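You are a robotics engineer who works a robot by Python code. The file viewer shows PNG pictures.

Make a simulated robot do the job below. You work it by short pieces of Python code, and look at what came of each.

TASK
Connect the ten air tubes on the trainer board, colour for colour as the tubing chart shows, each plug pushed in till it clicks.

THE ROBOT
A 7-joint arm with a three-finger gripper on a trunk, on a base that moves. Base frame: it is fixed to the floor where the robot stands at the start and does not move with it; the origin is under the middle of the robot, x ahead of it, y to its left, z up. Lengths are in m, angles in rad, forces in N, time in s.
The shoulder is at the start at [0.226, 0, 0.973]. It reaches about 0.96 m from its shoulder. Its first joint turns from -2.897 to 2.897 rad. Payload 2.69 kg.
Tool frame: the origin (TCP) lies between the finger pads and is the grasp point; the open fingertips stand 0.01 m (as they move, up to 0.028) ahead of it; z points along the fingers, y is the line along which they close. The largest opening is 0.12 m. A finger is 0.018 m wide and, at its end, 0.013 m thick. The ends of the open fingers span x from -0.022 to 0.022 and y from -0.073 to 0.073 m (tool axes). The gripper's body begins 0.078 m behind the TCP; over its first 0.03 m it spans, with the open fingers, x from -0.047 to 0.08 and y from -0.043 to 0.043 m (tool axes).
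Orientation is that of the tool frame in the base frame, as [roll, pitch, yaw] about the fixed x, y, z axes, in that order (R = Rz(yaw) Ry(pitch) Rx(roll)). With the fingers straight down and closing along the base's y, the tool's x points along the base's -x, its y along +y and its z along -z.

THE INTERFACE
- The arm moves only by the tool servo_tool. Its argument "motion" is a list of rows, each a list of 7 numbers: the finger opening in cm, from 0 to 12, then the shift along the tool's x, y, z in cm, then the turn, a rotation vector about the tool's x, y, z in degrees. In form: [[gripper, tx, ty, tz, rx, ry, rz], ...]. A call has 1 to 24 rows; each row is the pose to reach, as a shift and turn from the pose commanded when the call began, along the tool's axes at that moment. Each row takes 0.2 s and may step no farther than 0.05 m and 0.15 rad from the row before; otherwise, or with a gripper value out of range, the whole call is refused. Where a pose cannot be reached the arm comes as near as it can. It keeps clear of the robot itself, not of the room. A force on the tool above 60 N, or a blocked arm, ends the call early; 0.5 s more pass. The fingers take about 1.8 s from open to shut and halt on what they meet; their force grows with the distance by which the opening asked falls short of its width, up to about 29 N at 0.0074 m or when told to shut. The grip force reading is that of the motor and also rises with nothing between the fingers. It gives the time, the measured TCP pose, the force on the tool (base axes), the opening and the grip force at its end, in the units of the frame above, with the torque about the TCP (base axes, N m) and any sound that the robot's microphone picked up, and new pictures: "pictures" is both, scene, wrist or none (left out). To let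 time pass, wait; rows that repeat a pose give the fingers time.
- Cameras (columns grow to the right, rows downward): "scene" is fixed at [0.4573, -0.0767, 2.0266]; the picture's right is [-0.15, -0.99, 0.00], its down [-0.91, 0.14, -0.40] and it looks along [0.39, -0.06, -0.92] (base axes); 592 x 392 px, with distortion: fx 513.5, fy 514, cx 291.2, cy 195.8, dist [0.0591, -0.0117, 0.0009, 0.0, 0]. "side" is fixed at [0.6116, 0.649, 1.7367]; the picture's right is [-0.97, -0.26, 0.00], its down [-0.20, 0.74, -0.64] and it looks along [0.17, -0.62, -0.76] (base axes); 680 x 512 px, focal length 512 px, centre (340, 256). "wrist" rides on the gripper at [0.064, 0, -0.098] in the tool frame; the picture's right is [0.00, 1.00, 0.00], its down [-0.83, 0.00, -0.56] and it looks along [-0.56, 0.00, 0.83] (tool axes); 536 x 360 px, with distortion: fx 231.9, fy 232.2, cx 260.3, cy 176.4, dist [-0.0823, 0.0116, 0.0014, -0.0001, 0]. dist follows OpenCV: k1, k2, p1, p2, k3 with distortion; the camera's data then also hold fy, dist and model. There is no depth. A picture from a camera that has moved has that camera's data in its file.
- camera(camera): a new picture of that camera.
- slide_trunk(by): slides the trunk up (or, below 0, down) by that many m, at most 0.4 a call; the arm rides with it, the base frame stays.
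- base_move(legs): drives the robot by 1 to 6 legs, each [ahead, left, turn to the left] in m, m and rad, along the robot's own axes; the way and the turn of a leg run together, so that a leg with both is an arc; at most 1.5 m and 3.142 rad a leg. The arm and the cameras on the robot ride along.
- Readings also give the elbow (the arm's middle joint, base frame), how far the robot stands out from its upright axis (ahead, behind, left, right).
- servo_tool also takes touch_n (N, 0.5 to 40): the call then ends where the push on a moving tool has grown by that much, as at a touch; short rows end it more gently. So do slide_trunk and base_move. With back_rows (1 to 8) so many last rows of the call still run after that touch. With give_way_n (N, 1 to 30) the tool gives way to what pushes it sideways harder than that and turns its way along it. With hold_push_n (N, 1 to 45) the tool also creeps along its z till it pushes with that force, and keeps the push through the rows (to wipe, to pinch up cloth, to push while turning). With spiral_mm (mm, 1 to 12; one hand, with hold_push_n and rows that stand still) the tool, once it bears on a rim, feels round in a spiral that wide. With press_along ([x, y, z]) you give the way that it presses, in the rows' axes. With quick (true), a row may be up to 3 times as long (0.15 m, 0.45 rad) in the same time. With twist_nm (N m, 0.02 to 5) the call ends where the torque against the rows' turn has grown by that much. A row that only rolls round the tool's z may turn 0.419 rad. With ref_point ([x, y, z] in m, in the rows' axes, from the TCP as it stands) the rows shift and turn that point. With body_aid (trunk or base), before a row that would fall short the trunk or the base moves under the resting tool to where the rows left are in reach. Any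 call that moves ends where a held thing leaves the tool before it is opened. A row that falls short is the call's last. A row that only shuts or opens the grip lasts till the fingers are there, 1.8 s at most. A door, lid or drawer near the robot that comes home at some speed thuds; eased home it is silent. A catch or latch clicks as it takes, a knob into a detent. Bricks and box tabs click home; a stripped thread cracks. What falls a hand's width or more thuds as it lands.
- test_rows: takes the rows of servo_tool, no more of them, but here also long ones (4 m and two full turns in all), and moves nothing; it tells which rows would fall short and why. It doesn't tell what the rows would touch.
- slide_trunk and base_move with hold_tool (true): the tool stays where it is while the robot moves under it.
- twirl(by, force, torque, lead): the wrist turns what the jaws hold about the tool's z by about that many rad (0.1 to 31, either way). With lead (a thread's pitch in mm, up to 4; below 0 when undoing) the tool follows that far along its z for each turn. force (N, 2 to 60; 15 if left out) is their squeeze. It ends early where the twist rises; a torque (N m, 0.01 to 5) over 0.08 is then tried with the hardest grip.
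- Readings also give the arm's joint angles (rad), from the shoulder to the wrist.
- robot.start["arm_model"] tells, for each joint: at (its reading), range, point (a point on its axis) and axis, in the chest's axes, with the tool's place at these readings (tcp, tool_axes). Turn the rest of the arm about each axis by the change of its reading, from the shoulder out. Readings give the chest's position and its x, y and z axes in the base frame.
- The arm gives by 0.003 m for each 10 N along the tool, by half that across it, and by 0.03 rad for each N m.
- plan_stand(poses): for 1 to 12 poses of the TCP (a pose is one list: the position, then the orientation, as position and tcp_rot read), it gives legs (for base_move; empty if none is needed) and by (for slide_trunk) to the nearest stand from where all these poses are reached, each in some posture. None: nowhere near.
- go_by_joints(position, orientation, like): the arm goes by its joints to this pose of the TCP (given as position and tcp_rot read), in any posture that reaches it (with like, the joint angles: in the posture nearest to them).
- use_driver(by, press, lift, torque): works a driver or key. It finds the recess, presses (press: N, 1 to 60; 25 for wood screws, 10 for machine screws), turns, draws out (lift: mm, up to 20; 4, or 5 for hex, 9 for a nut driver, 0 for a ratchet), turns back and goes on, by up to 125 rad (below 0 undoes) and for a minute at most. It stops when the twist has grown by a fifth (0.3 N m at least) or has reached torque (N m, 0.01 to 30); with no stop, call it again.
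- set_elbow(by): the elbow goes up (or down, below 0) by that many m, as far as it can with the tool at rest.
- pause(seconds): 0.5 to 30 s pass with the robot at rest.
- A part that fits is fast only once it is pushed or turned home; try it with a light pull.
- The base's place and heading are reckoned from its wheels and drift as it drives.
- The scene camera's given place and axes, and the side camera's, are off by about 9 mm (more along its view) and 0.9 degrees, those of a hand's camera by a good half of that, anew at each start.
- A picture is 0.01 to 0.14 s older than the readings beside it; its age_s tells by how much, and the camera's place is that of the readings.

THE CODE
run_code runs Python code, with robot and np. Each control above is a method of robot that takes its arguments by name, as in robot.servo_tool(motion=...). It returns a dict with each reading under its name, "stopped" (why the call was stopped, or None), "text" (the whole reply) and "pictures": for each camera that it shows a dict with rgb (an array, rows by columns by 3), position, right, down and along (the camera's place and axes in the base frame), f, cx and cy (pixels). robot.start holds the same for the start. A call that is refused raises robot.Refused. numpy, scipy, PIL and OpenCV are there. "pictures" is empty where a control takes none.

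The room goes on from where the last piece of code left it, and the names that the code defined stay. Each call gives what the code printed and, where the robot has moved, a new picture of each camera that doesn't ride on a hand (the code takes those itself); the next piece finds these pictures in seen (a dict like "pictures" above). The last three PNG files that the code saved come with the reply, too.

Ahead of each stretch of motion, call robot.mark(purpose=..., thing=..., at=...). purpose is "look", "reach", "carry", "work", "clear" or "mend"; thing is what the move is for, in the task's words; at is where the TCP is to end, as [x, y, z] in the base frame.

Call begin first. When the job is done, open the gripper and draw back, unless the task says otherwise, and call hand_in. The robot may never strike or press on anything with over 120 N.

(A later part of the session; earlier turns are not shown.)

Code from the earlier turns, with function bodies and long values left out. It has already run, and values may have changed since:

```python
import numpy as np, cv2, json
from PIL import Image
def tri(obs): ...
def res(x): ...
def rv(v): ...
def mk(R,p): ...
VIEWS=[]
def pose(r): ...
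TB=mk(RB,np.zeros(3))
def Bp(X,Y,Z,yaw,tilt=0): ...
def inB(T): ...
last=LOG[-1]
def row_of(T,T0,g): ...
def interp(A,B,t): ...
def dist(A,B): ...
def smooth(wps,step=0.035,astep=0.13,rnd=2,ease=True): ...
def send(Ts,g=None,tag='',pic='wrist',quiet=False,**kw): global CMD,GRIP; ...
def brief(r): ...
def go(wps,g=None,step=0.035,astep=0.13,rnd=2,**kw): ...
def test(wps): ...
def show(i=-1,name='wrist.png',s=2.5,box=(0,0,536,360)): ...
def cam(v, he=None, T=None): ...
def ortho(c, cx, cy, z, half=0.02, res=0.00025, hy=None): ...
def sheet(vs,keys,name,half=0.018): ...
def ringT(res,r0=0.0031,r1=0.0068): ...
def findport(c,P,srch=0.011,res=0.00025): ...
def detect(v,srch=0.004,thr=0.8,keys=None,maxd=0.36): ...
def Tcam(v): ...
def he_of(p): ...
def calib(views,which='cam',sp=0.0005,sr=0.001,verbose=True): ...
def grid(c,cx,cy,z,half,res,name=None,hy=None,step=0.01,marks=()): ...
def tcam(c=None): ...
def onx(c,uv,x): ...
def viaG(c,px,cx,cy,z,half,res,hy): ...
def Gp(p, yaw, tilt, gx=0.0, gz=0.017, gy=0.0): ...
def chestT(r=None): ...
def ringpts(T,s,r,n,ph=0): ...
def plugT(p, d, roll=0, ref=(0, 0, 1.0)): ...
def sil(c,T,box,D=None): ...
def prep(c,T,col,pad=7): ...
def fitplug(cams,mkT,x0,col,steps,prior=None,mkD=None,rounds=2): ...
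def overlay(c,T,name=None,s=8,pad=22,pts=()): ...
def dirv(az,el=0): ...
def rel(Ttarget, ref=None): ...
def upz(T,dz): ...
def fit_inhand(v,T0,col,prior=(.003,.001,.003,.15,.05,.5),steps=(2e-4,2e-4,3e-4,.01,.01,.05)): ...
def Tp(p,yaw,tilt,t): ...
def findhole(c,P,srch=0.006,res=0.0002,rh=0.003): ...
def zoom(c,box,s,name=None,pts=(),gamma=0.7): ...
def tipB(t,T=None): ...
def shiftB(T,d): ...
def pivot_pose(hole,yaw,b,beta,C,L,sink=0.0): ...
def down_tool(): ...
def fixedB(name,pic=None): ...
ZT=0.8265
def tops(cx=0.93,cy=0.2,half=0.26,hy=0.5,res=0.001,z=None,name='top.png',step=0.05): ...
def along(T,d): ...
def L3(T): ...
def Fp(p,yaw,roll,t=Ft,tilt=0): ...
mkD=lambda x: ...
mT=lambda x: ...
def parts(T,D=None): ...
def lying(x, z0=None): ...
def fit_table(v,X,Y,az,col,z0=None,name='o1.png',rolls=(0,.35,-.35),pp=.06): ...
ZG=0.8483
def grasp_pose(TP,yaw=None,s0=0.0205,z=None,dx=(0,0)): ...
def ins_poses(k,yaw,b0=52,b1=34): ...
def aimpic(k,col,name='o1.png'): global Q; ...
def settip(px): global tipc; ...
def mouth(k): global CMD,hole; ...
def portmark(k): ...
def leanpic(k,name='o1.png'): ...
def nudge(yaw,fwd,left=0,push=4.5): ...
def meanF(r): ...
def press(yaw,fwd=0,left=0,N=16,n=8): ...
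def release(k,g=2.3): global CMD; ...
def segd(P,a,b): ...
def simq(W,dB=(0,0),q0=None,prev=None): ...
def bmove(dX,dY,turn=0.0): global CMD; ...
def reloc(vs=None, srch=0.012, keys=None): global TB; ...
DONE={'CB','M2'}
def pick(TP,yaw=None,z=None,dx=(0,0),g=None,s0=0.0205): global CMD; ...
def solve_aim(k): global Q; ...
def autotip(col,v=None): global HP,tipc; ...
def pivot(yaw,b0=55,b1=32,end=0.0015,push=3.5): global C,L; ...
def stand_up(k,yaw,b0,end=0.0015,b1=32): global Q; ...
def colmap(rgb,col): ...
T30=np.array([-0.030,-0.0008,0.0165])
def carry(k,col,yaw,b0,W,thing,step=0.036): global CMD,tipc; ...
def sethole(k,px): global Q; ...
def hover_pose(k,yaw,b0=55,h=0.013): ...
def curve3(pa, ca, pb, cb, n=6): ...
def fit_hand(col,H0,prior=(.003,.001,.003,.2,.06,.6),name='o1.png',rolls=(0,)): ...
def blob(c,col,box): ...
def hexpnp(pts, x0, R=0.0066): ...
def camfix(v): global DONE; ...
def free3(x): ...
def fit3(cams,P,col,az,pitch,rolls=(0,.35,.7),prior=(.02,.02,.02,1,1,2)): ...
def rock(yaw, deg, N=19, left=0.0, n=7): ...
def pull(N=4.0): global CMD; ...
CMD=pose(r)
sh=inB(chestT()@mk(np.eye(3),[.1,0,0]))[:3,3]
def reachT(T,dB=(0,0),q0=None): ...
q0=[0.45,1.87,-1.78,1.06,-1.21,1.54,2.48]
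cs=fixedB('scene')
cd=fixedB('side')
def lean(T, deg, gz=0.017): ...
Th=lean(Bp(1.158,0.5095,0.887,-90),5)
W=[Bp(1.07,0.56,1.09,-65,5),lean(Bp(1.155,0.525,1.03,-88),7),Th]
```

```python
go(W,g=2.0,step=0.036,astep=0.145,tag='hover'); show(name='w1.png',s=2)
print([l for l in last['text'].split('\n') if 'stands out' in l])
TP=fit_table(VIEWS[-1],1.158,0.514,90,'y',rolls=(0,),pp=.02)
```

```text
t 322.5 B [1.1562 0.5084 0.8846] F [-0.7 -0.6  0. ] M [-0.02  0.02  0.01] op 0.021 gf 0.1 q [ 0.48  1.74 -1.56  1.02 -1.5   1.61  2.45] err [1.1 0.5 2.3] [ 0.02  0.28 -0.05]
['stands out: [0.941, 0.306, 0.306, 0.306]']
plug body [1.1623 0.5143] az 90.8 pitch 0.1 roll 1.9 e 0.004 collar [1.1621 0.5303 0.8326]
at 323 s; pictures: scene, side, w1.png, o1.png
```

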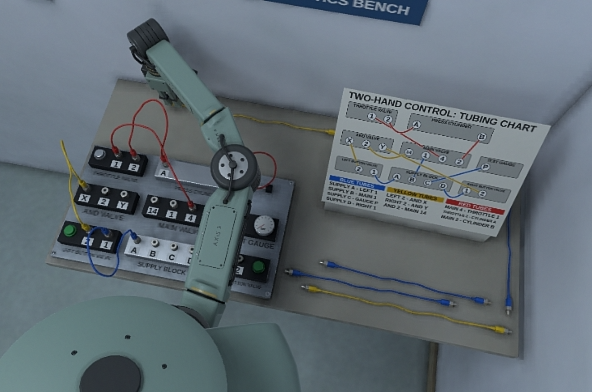

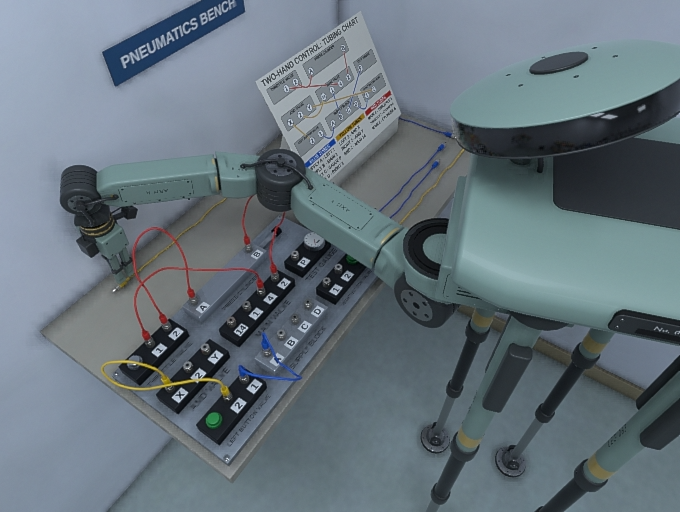

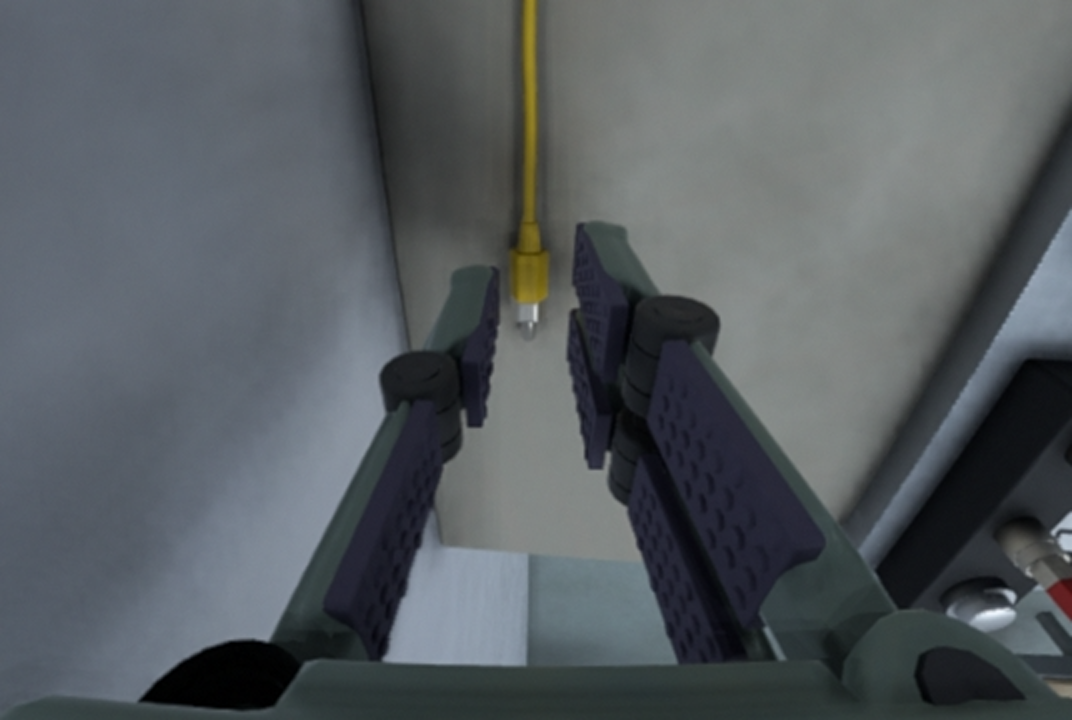

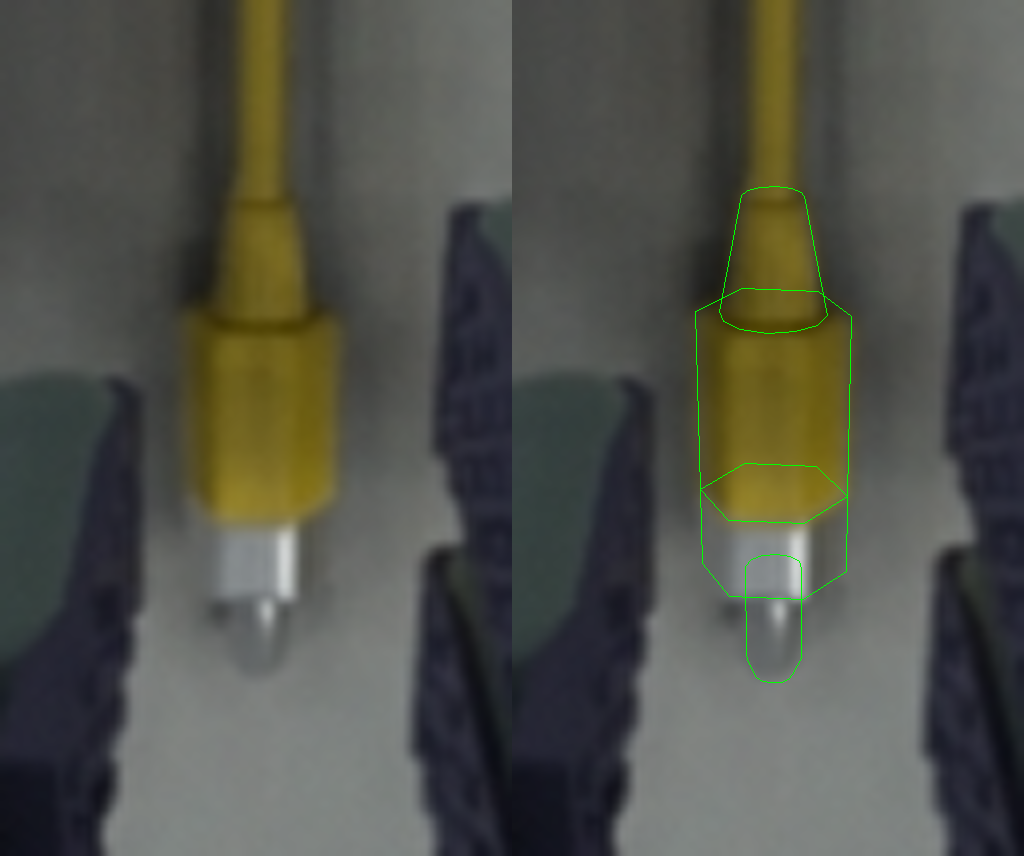

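```python
def pick(TP,yaw=None,z=None,dx=(0,0),g=None,s0=0.0205,ln=0):
    global CMD
    Tg=rel(lean(grasp_pose(TP,yaw,z=z,dx=dx,s0=s0),ln)); h=CMD[2,3]-Tg[2,3]; up_=abs(np.radians(ln))*0.018; Tg=upz(Tg,up_)
    Ts=[upz(Tg,d) for d in [.03,.02,.012,.007] if d<h-.006]+[upz(Tg,d) for d in [.004,.002,.0005,-.001,-.0025,-.004]]
    r=send(Ts,g=g,touch_n=2.5,tag='down',quiet=True); zt=pose(r)[2,3]-(ZG if z is None else z)-up_
    print('down: stopped',bool(r['stopped']),'dz mm',round(zt*1000,1),'F',np.round(TB[:3,:3].T@r['ft_force'],1))
    if zt>0.0028: print('TOO HIGH'); show(name='w1.png',s=5,box=(170,60,400,260)); return False
    r=send([CMD],g=0.85,tag='grip'); return r['opening']>0.011
ok=pick(TP,ln=4); print(ok); show(name='w2.png',s=5,box=(200,90,340,230))
if ok:
    k='M14'; yaw=-20
    Wc=[lean(Bp(1.153,0.505,0.92,-89),5),lean(Bp(1.125,0.44,1.02,-82),4),Bp(1.03,0.375,1.07,-62,3),Bp(0.915,0.405,1.07,-42,15),Bp(0.858,0.468,1.01,-24,38)]
    carry(k,'y',yaw,47,Wc,'yellow tube plug to main valve port 14')
```

```text
down: stopped True dz mm -0.7 F [ 0.3 -0.1  0.1]
t 326.6 B [1.1606 0.51   0.8487] F [ 0.  -0.9  0.3] M [-0.02 -0.01  0.01] op 0.0141 gf 16.9 q [ 0.47  1.69 -1.59  1.   -1.52  1.57  2.43] err [ 0.1 -0.   0.2] [-0.  0.  0.]
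   >> None | ['mean force: [0.44, 0.22, -0.43]']
True
t 330.8 B [0.872  0.466  0.9304] F [ 0.3  0.6 -0.1] M [-0.02  0.02 -0.01] op 0.0141 gf 16.7 q [ 0.67  2.08 -1.52  2.42 -1.74  1.84  2.4 ] err [ 2.1  1.2 -0.2] [ 0.17 -0.13  0.09]
tipc [-30.   -0.7  16. ] px [265.9 195.4] slant 0.9 e 0.054
others {'A2': [-2.5, -1.6], 'AY': [-2.4, -1.5], 'GP': [-2.0, -0.7], 'SD': [-2.0, -0.2]} 
hole [-2.2 -1.1] score 1.06
at 331 s; pictures: scene, side, w2.png, w1.png, o1.png
```

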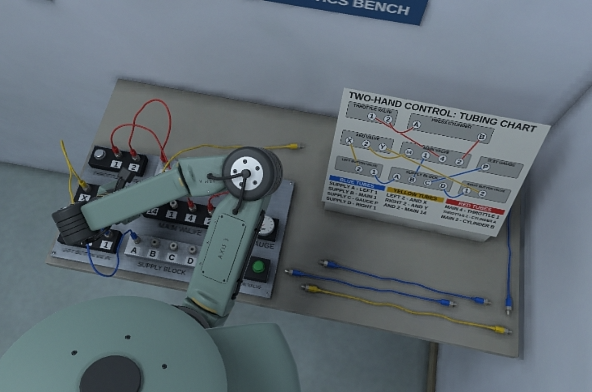

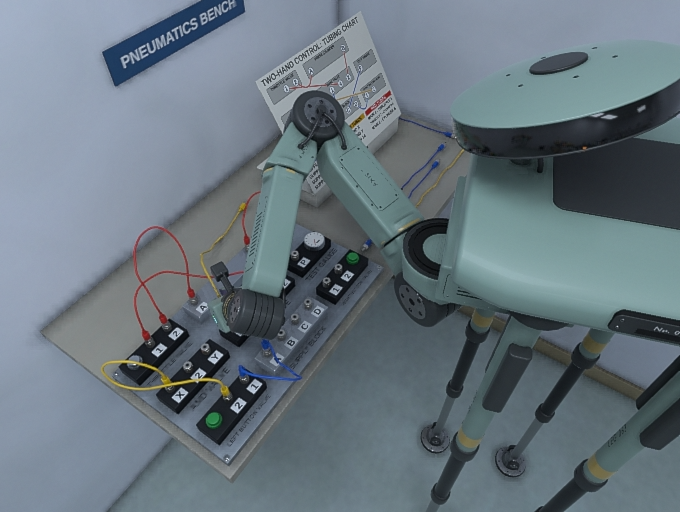

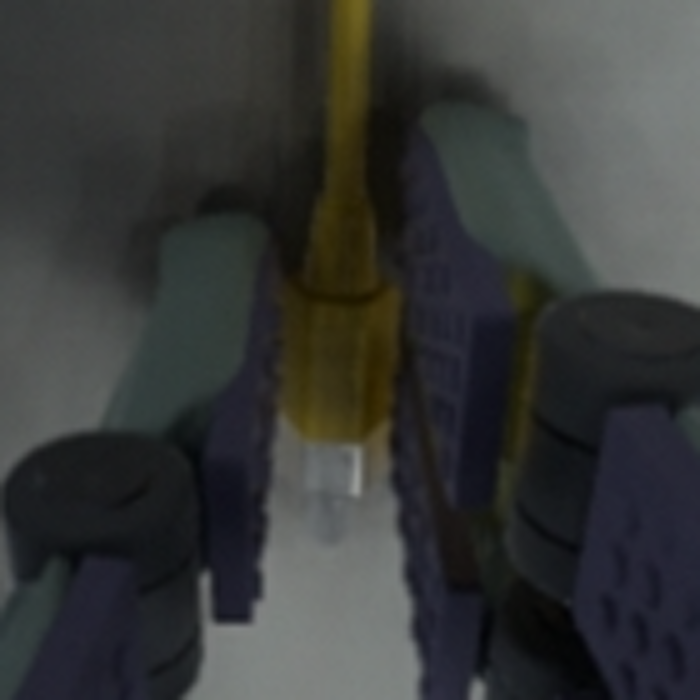

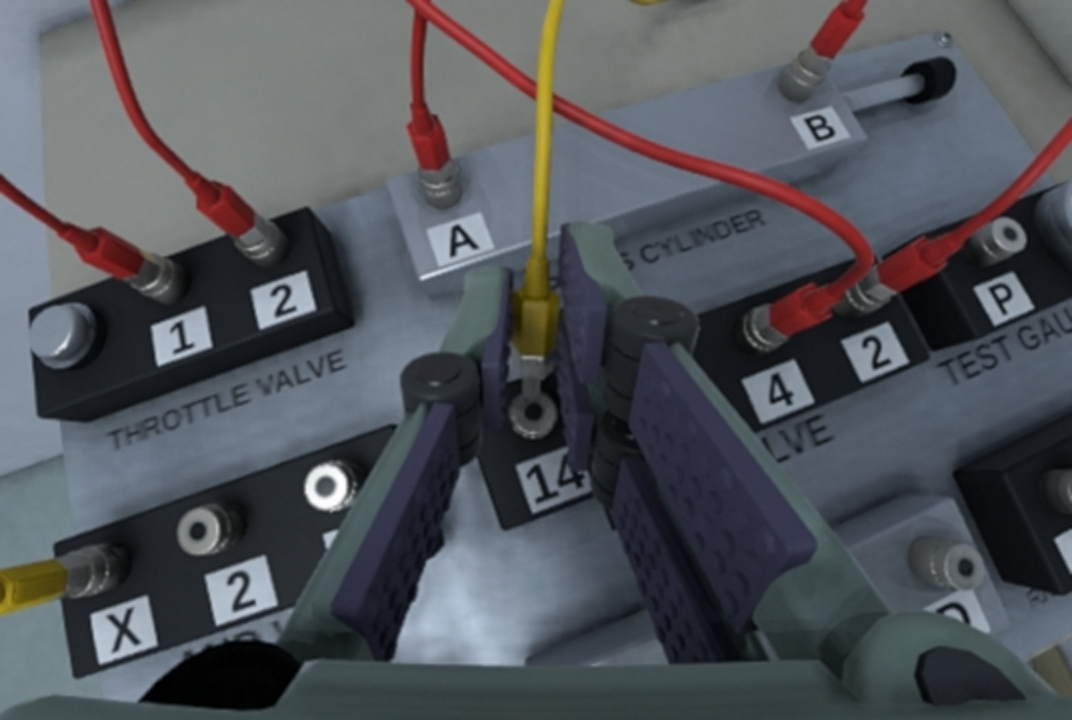

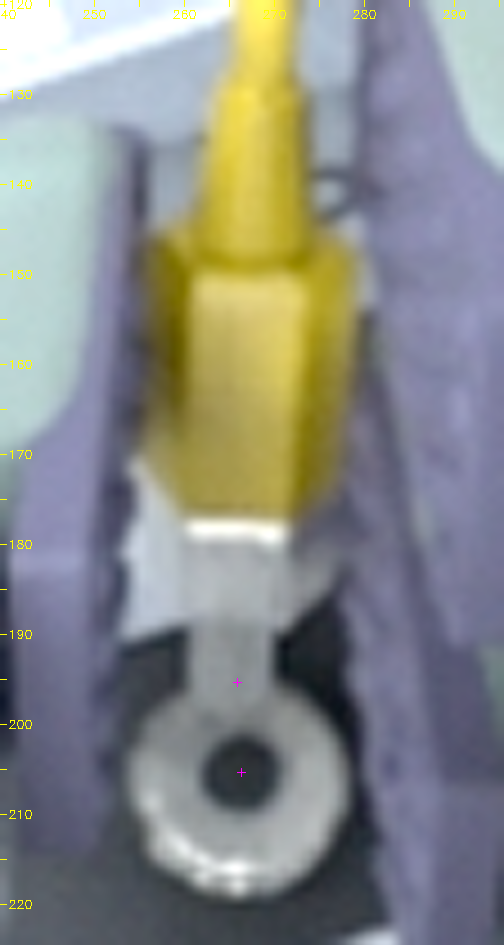

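```python
settip((265.1,195.3))
print(stand_up(k,yaw,47,end=0.0015))
```

```text
tipc [-30.3  -1.1  16.5]
cam shift [2.2 1.2 0.6] to go [ -4.8   0.6 -15. ]
mouth: stopped True tip over port top mm 0.8 F [-0.6 -0.5  1. ] []
pivot: F fwd,left,up [4.2 1.5 2.9] op 0.012 gf 13.8 None []
ports ['A2', 'AY', 'SD'] cam shift [2.3 1.5 1.6]
port px, upright top px [[265.9, 166.2], [266.9, 164.5]]
True
at 336 s; pictures: scene, side, o1.png
```

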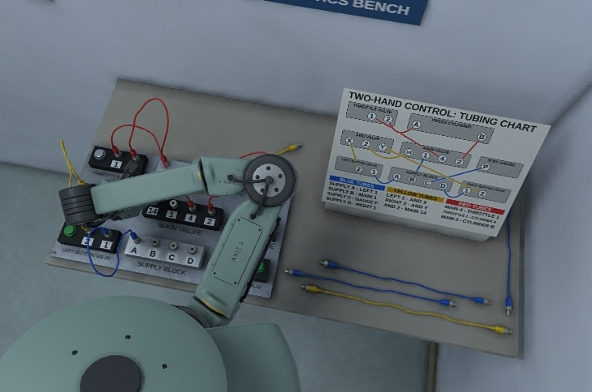

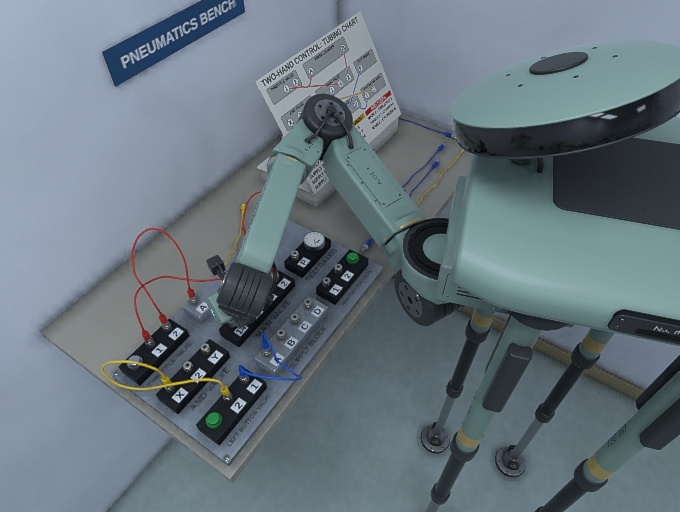

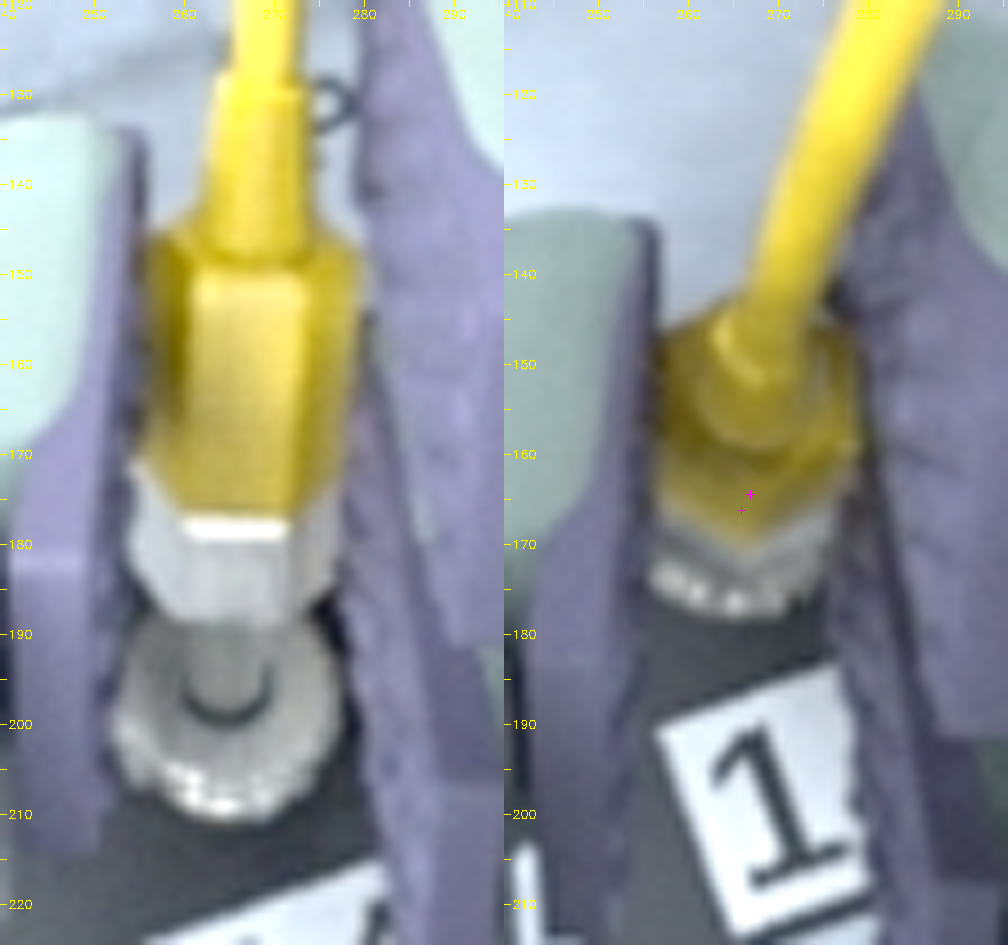

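```python
r=nudge(yaw,-0.0036,0.0005); leanpic(k)
```

```text
t 337.2 B [0.8539 0.4736 0.9231] F [ 2.6 -1.6  2.5] M [-0.04 -0.17 -0.01] op 0.012 gf 13.0 q [ 0.74  1.99 -1.4   2.37 -1.58  1.77  2.31] err [-0. -0.  0.] [-0.  0.  0.]
   >> None | ['mean force: [3.18, -2.34, 3.3]']
ports ['A2', 'AY', 'M1', 'SC', 'SD'] cam shift [ 1.6 -0.1  0.9]
port px, upright top px [[266.1, 159.5], [267.2, 156.1]]
at 337 s; pictures: scene, side, o1.png
```

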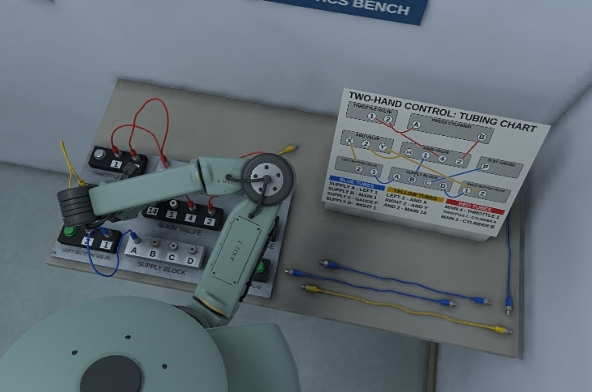

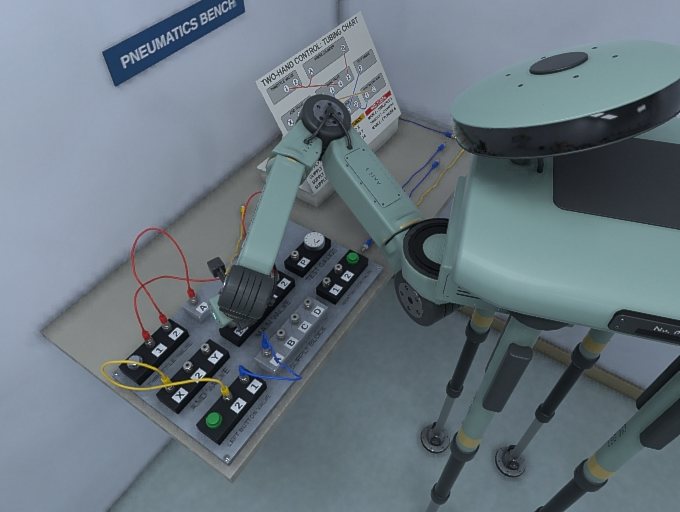

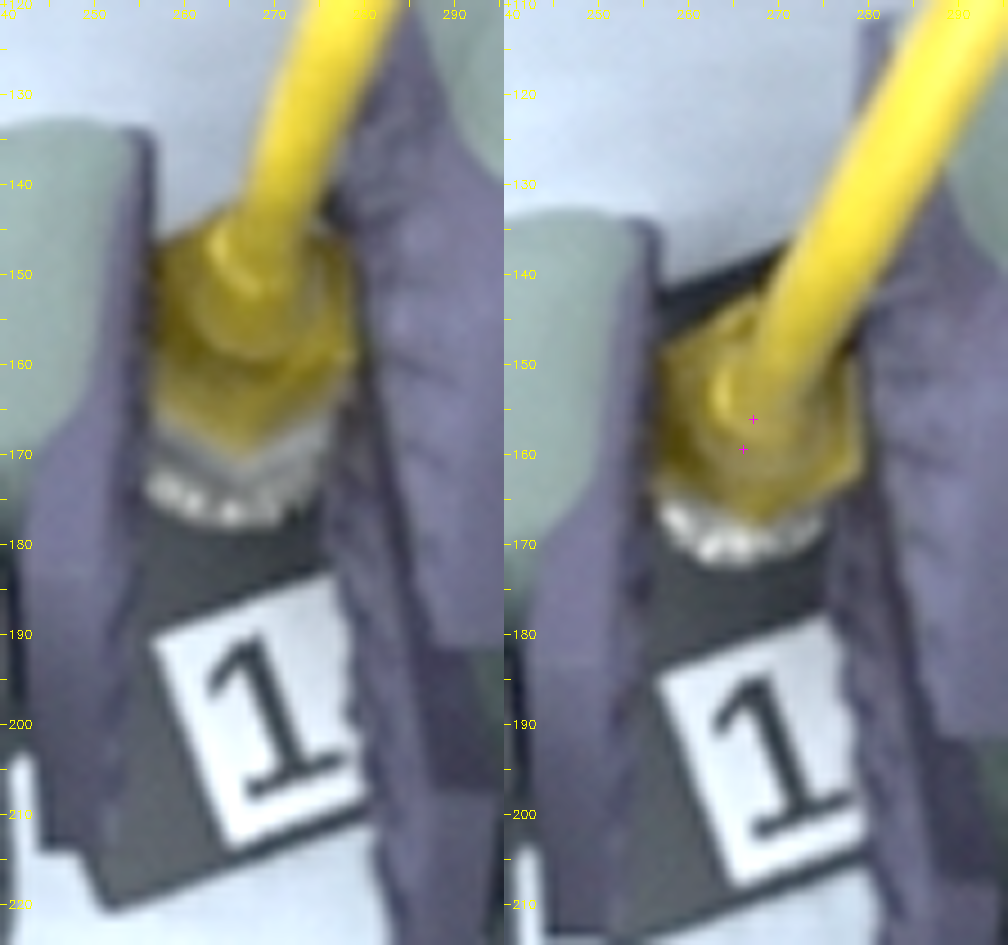

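```python
ok=press(yaw,0,0,N=17)
if ok: print(pull())
show(name='w1.png',s=2)
tops(1.05,0.25,0.14,0.2,res=0.0004,z=ZT+0.006,step=0.02)
```

```text
t 340.4 B [0.8532 0.4715 0.9144] F [ 3.8 -2.3 17.2] M [-0.19 -0.34 -0.01] op 0.012 gf 29.1 q [ 0.74  1.98 -1.43  2.38 -1.6   1.77  2.33] err [-0.  0.  0.] [-0. -0. -0.]
   >> None | ['mean force: [2.57, -3.29, 16.48]', 'heard: snap']
sank mm 8.7 C over port 15.3
pull F [ 3.2 -0.7 -9.1] rise mm 0.1 []
True
at 341 s; pictures: scene, side, w1.png, top.png
```

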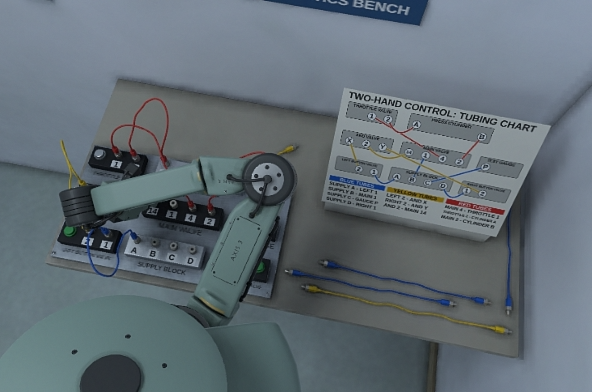

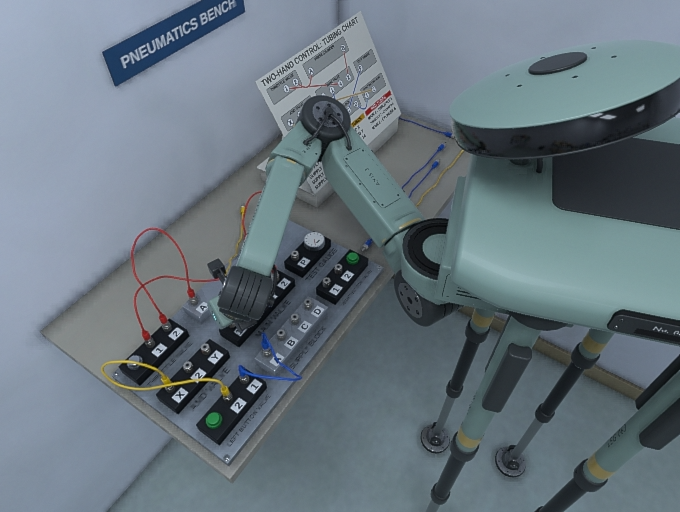

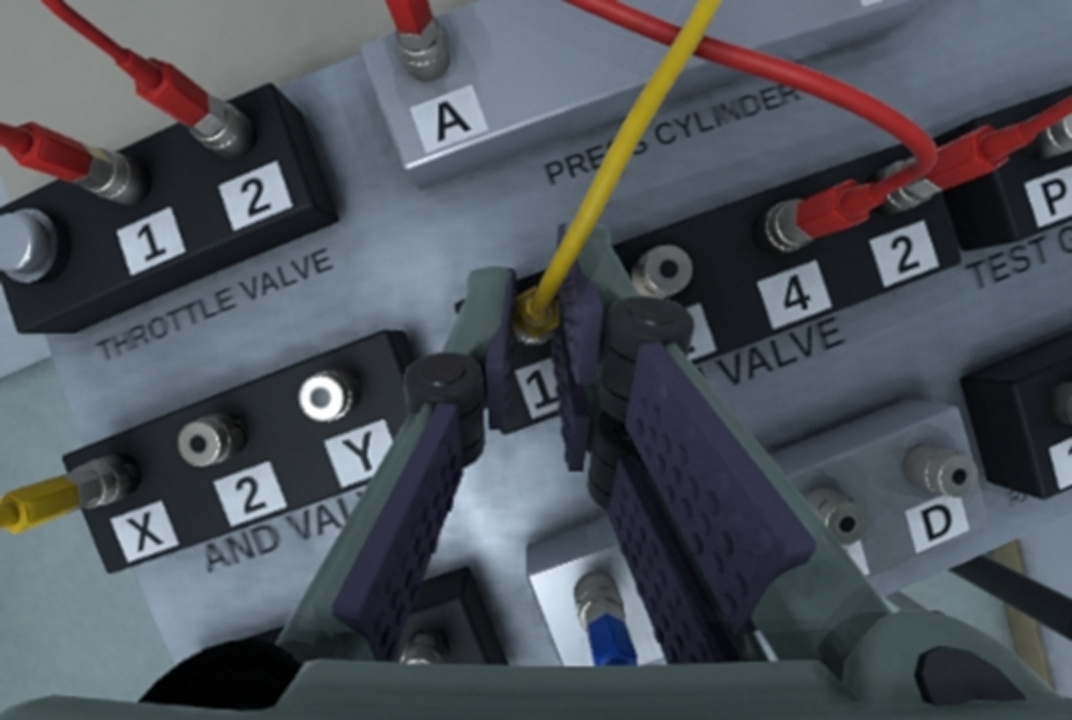

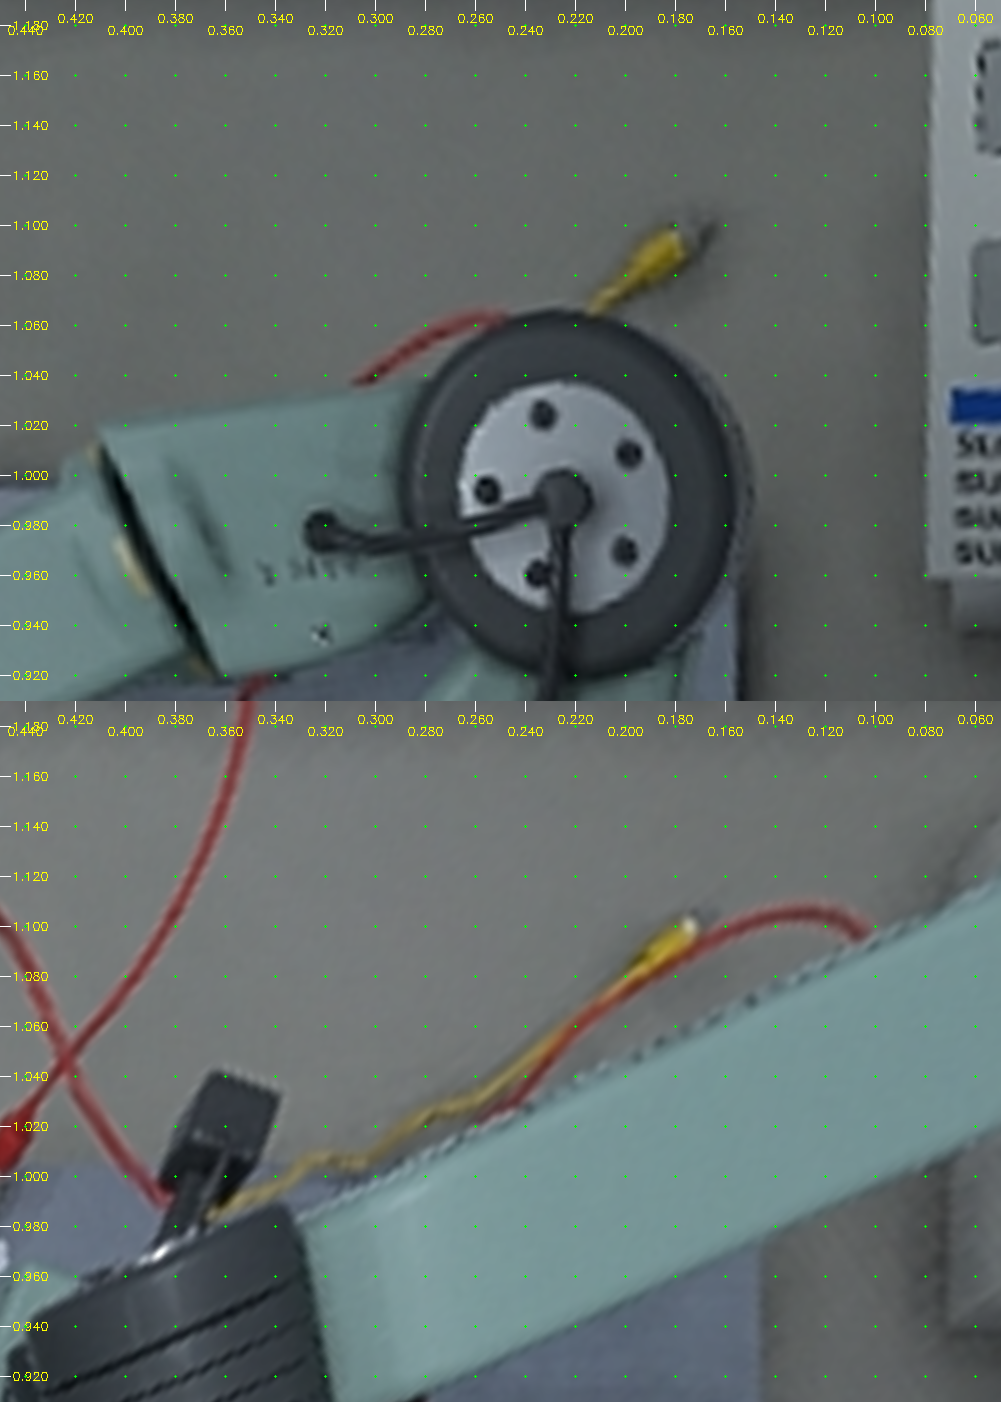

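```python
DONE.add(k); release(k)
Th=Bp(1.085,0.1905,0.885,128)
W=[along(CMD,[-0.012,0,-.05]),Bp(0.81,0.47,1.03,-5,18),Bp(0.92,0.36,1.10,45,3),Bp(1.075,0.21,1.07,110,0),upz(Th,0.07),Th]
simq(W+[upz(Th,-.037)]); test(W+[upz(Th,-.037)])
```

```text
[ 0.68  2.03 -1.31  2.37 -1.45  1.83  2.38] 0.0 elbow [0.84 0.2  1.19] wrist [0.7  0.53 1.15] chart gap 0.185
[ 0.89  2.01 -1.01  2.25 -1.18  1.79  1.9 ] 0.0 elbow [0.81 0.13 1.19] wrist [0.74 0.48 1.25] chart gap 0.199
[ 1.19  2.03 -1.05  1.8  -0.99  1.86  0.39] 0.0 elbow [0.76 0.05 1.2 ] wrist [0.91 0.35 1.34] chart gap 0.212
[ 1.17  2.03 -1.37  1.28 -1.17  1.87 -1.36] 0.0 elbow [0.77 0.06 1.19] wrist [1.07 0.21 1.31] chart gap 0.083
[ 1.24  1.88 -1.48  1.44 -1.27  1.7  -1.66] 0.0 elbow [0.77 0.02 1.13] wrist [1.08 0.19 1.19] chart gap 0.058
[ 1.25  1.79 -1.55  1.51 -1.35  1.6  -1.63] 0.0 elbow [0.77 0.01 1.1 ] wrist [1.08 0.19 1.12] chart gap 0.051
[ 1.25  1.75 -1.6   1.54 -1.39  1.55 -1.62] 0.0 elbow [0.77 0.01 1.08] wrist [1.08 0.19 1.08] chart gap 0.041
every row is in reach
at 342 s; pictures: scene, side
```

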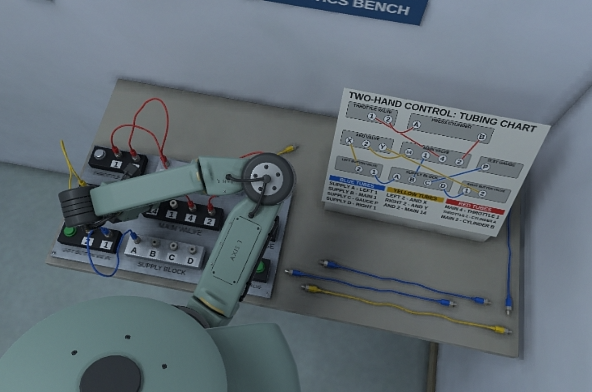

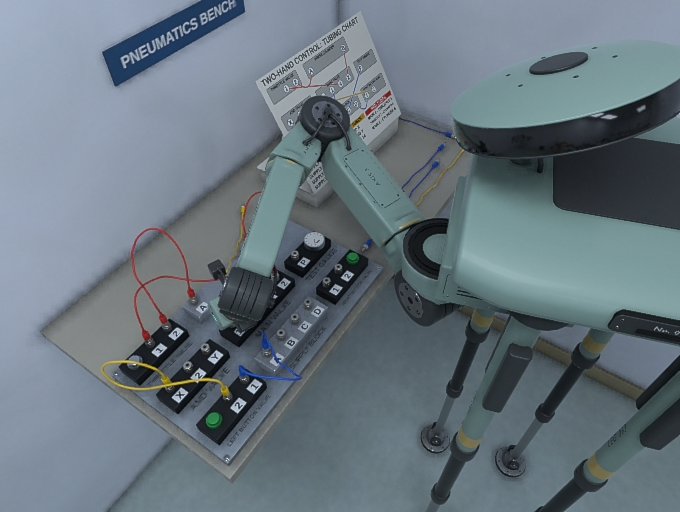

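```python
robot.mark(purpose='reach',thing='yellow tube, free plug',at=L3(Bp(1.085,0.1905,ZG,128)))
go(W,g=2.1,step=0.042,astep=0.145,tag='hover'); show(name='w1.png',s=2)
TP=fit_table(VIEWS[-1],1.088,0.187,-52,'y',rolls=(0,.35,-.35),pp=.04)
```

```text
t 347.3 B [1.0863 0.1931 0.8859] F [ 0.6  0.2 -0.3] M [0.01 0.01 0.01] op 0.0214 gf 0.1 q [ 1.24  1.72 -1.47  1.5  -1.44  1.68 -1.62] err [ 1.2  2.7 -0.9] [-0.09 -0.11 -0.27]
plug body [1.0924 0.1847] az -52.2 pitch -1.5 roll 2.2 e 0.007 collar [1.1022 0.1721 0.833 ]
at 347 s; pictures: scene, side, w1.png, o1.png
```

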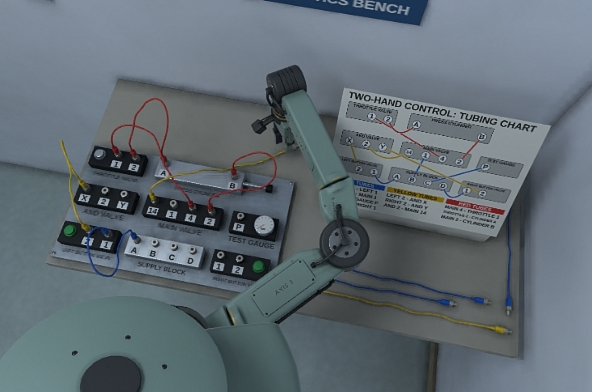

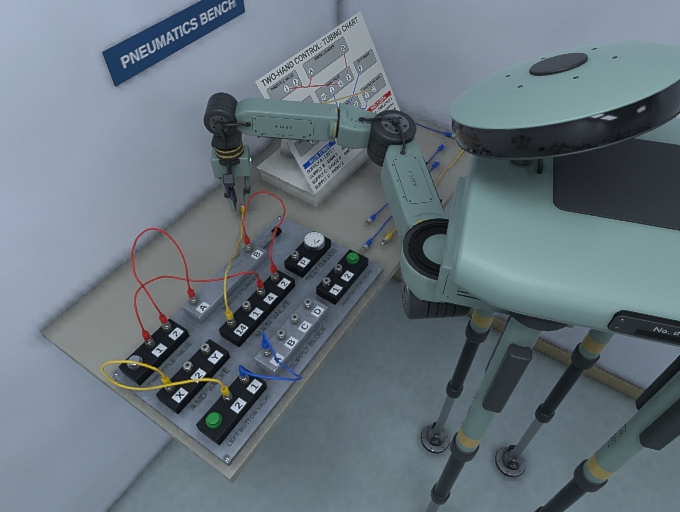

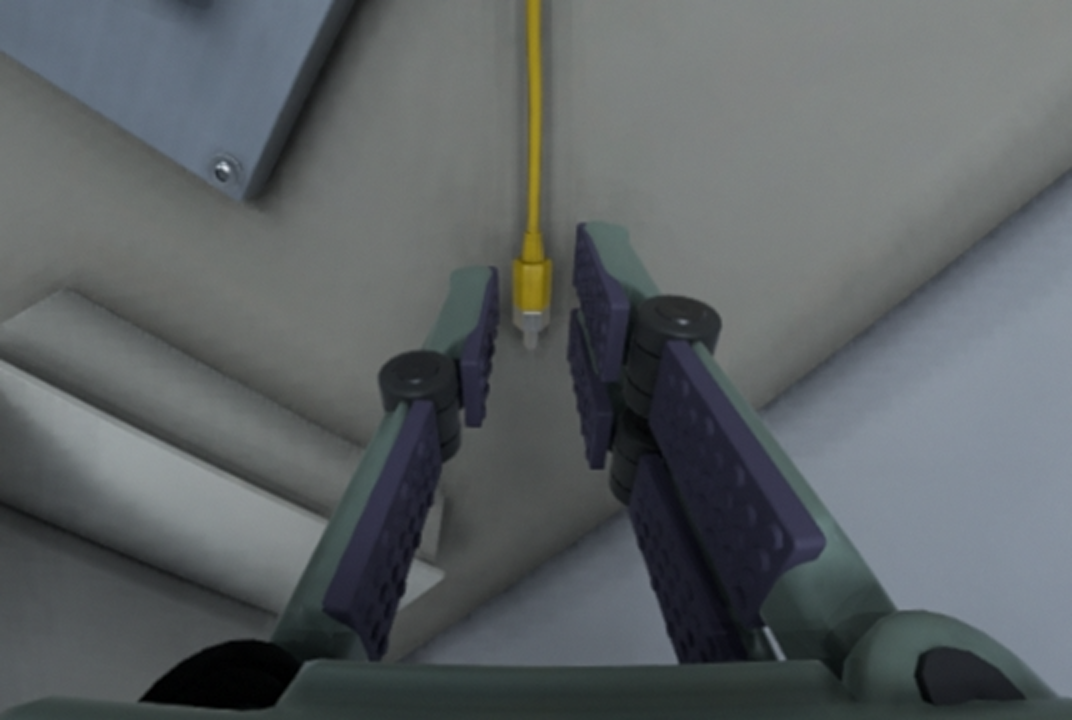

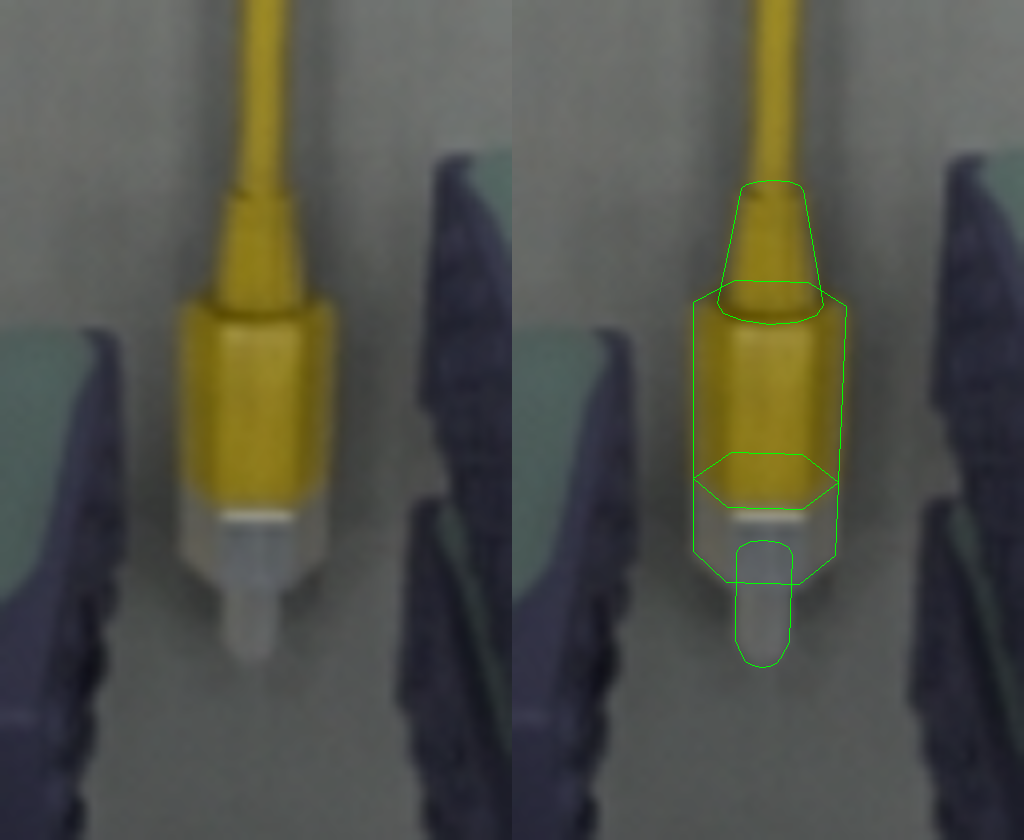

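```python
ok=pick(TP); print(ok)
if ok:
    k='A2'; yaw=18
    Wc=[Bp(1.088,0.21,0.93,128,0),Bp(1.055,0.31,1.06,122,0),Bp(0.93,0.36,1.14,95,0),Bp(0.80,0.43,1.14,35,0),Bp(0.79,0.56,1.10,0,15),Bp(0.855,0.595,1.01,12,38)]
    carry(k,'y',yaw,47,Wc,'yellow tube plug to AND valve port 2')
```

```text
down: stopped True dz mm -0.6 F [ 0.3 -0.1  0.4]
t 351.0 B [1.0904 0.1863 0.8484] F [ 0.3 -0.4 -0.7] M [ 0.03 -0.01  0.02] op 0.0137 gf 16.6 q [ 1.24  1.67 -1.52  1.51 -1.48  1.63 -1.62] err [ 0.6  0.5 -0.7] [ 0.06  0.   -0.06]
   >> None | ['mean force: [-0.33, -0.07, 0.21]']
True
t 358.2 B [0.871  0.5952 0.9285] F [ 0.4 -0.1 -0.2] M [-0.03  0.02  0.02] op 0.0141 gf 16.9 q [ 0.6   1.91 -1.48  2.38 -2.06  1.61  1.86] err [-0.9  0.5 -0.6] [ 0.37 -0.25 -0.1 ]
tipc [-26.9  -0.4  16. ] px [266.3 191.5] slant -0.3 e 0.036
others {'M1': [-3.1, 1.6]} 
hole [-4.1 -1.8] score 1.1
at 358 s; pictures: scene, side, w1.png, o1.png
```

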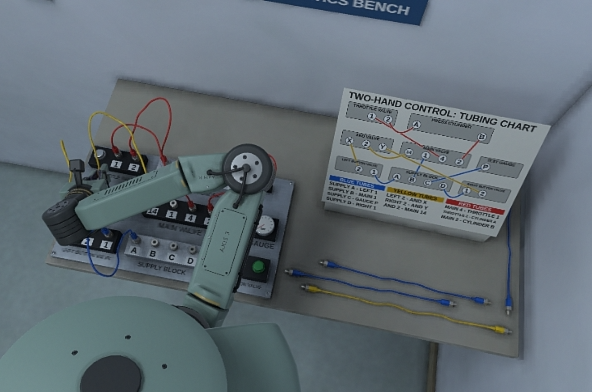

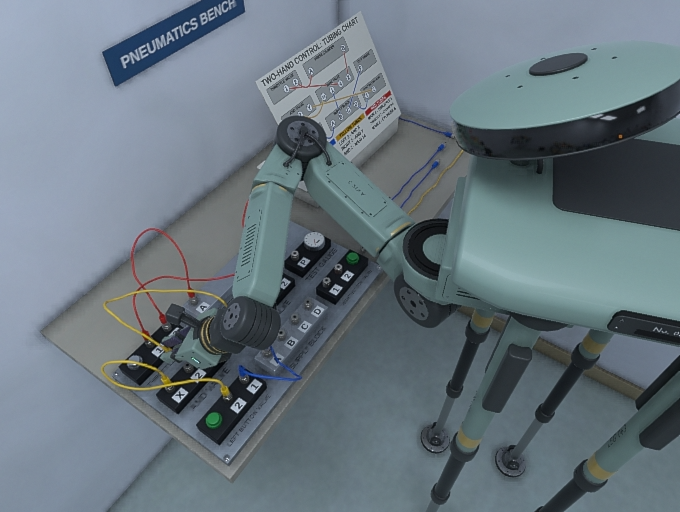

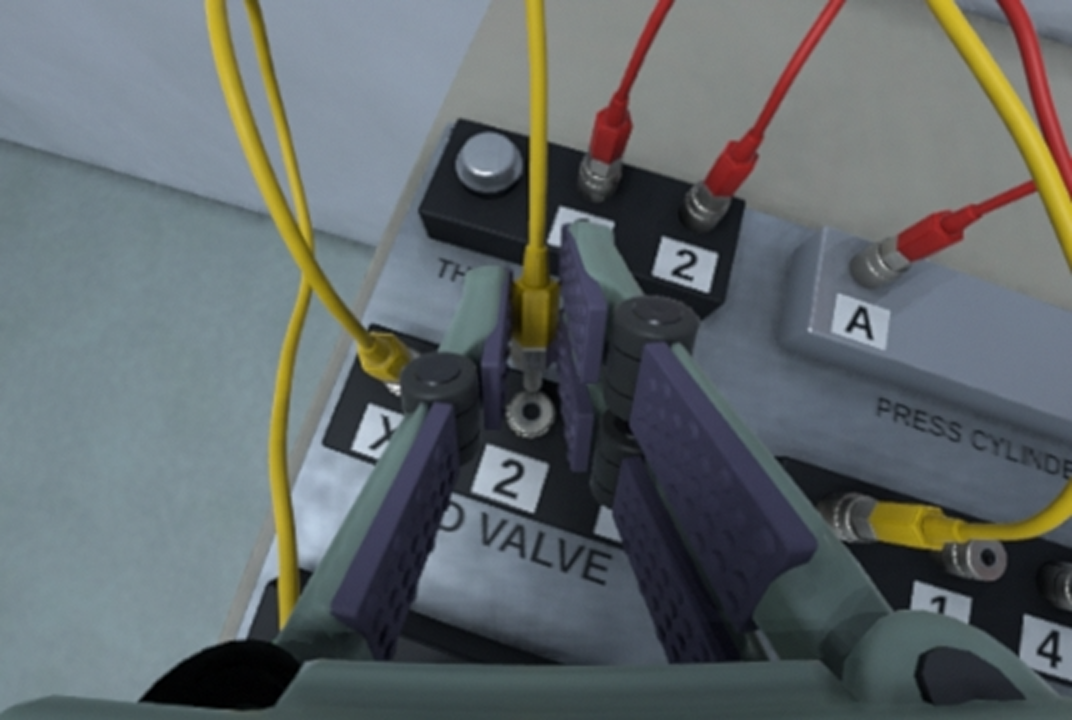

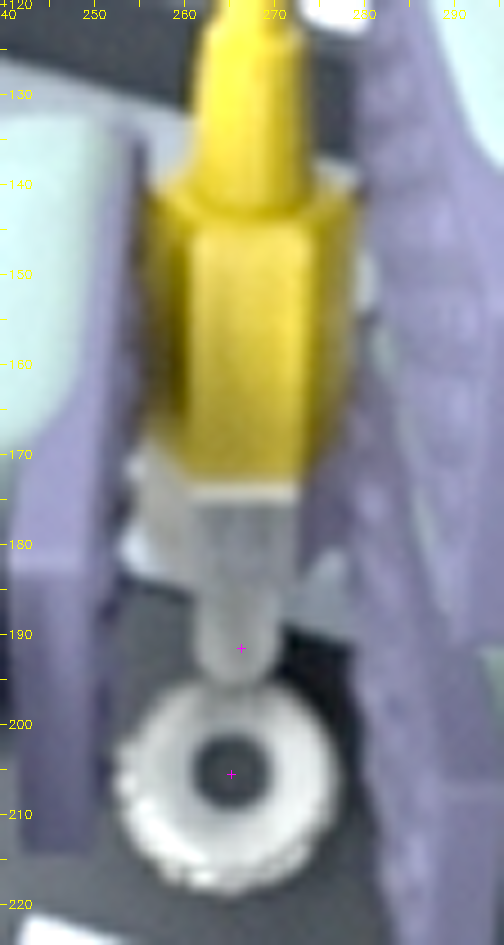

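```python
settip((265.9,191.5))
print(stand_up(k,yaw,47,end=0.0008))
```

```text
tipc [-27.3  -0.7  16.5]
cam shift [3.7 1.7 3.1] to go [ -6.5  -2.  -17.9]
mouth: stopped True tip over port top mm 1.8 F [-0.3  0.3  0.8] []
pivot: F fwd,left,up [3.4 0.2 2.3] op 0.0132 gf 16.2 None []
port px, upright top px [[265.1, 158.4], [266.0, 155.5]]
True
at 364 s; pictures: scene, side, o1.png
```

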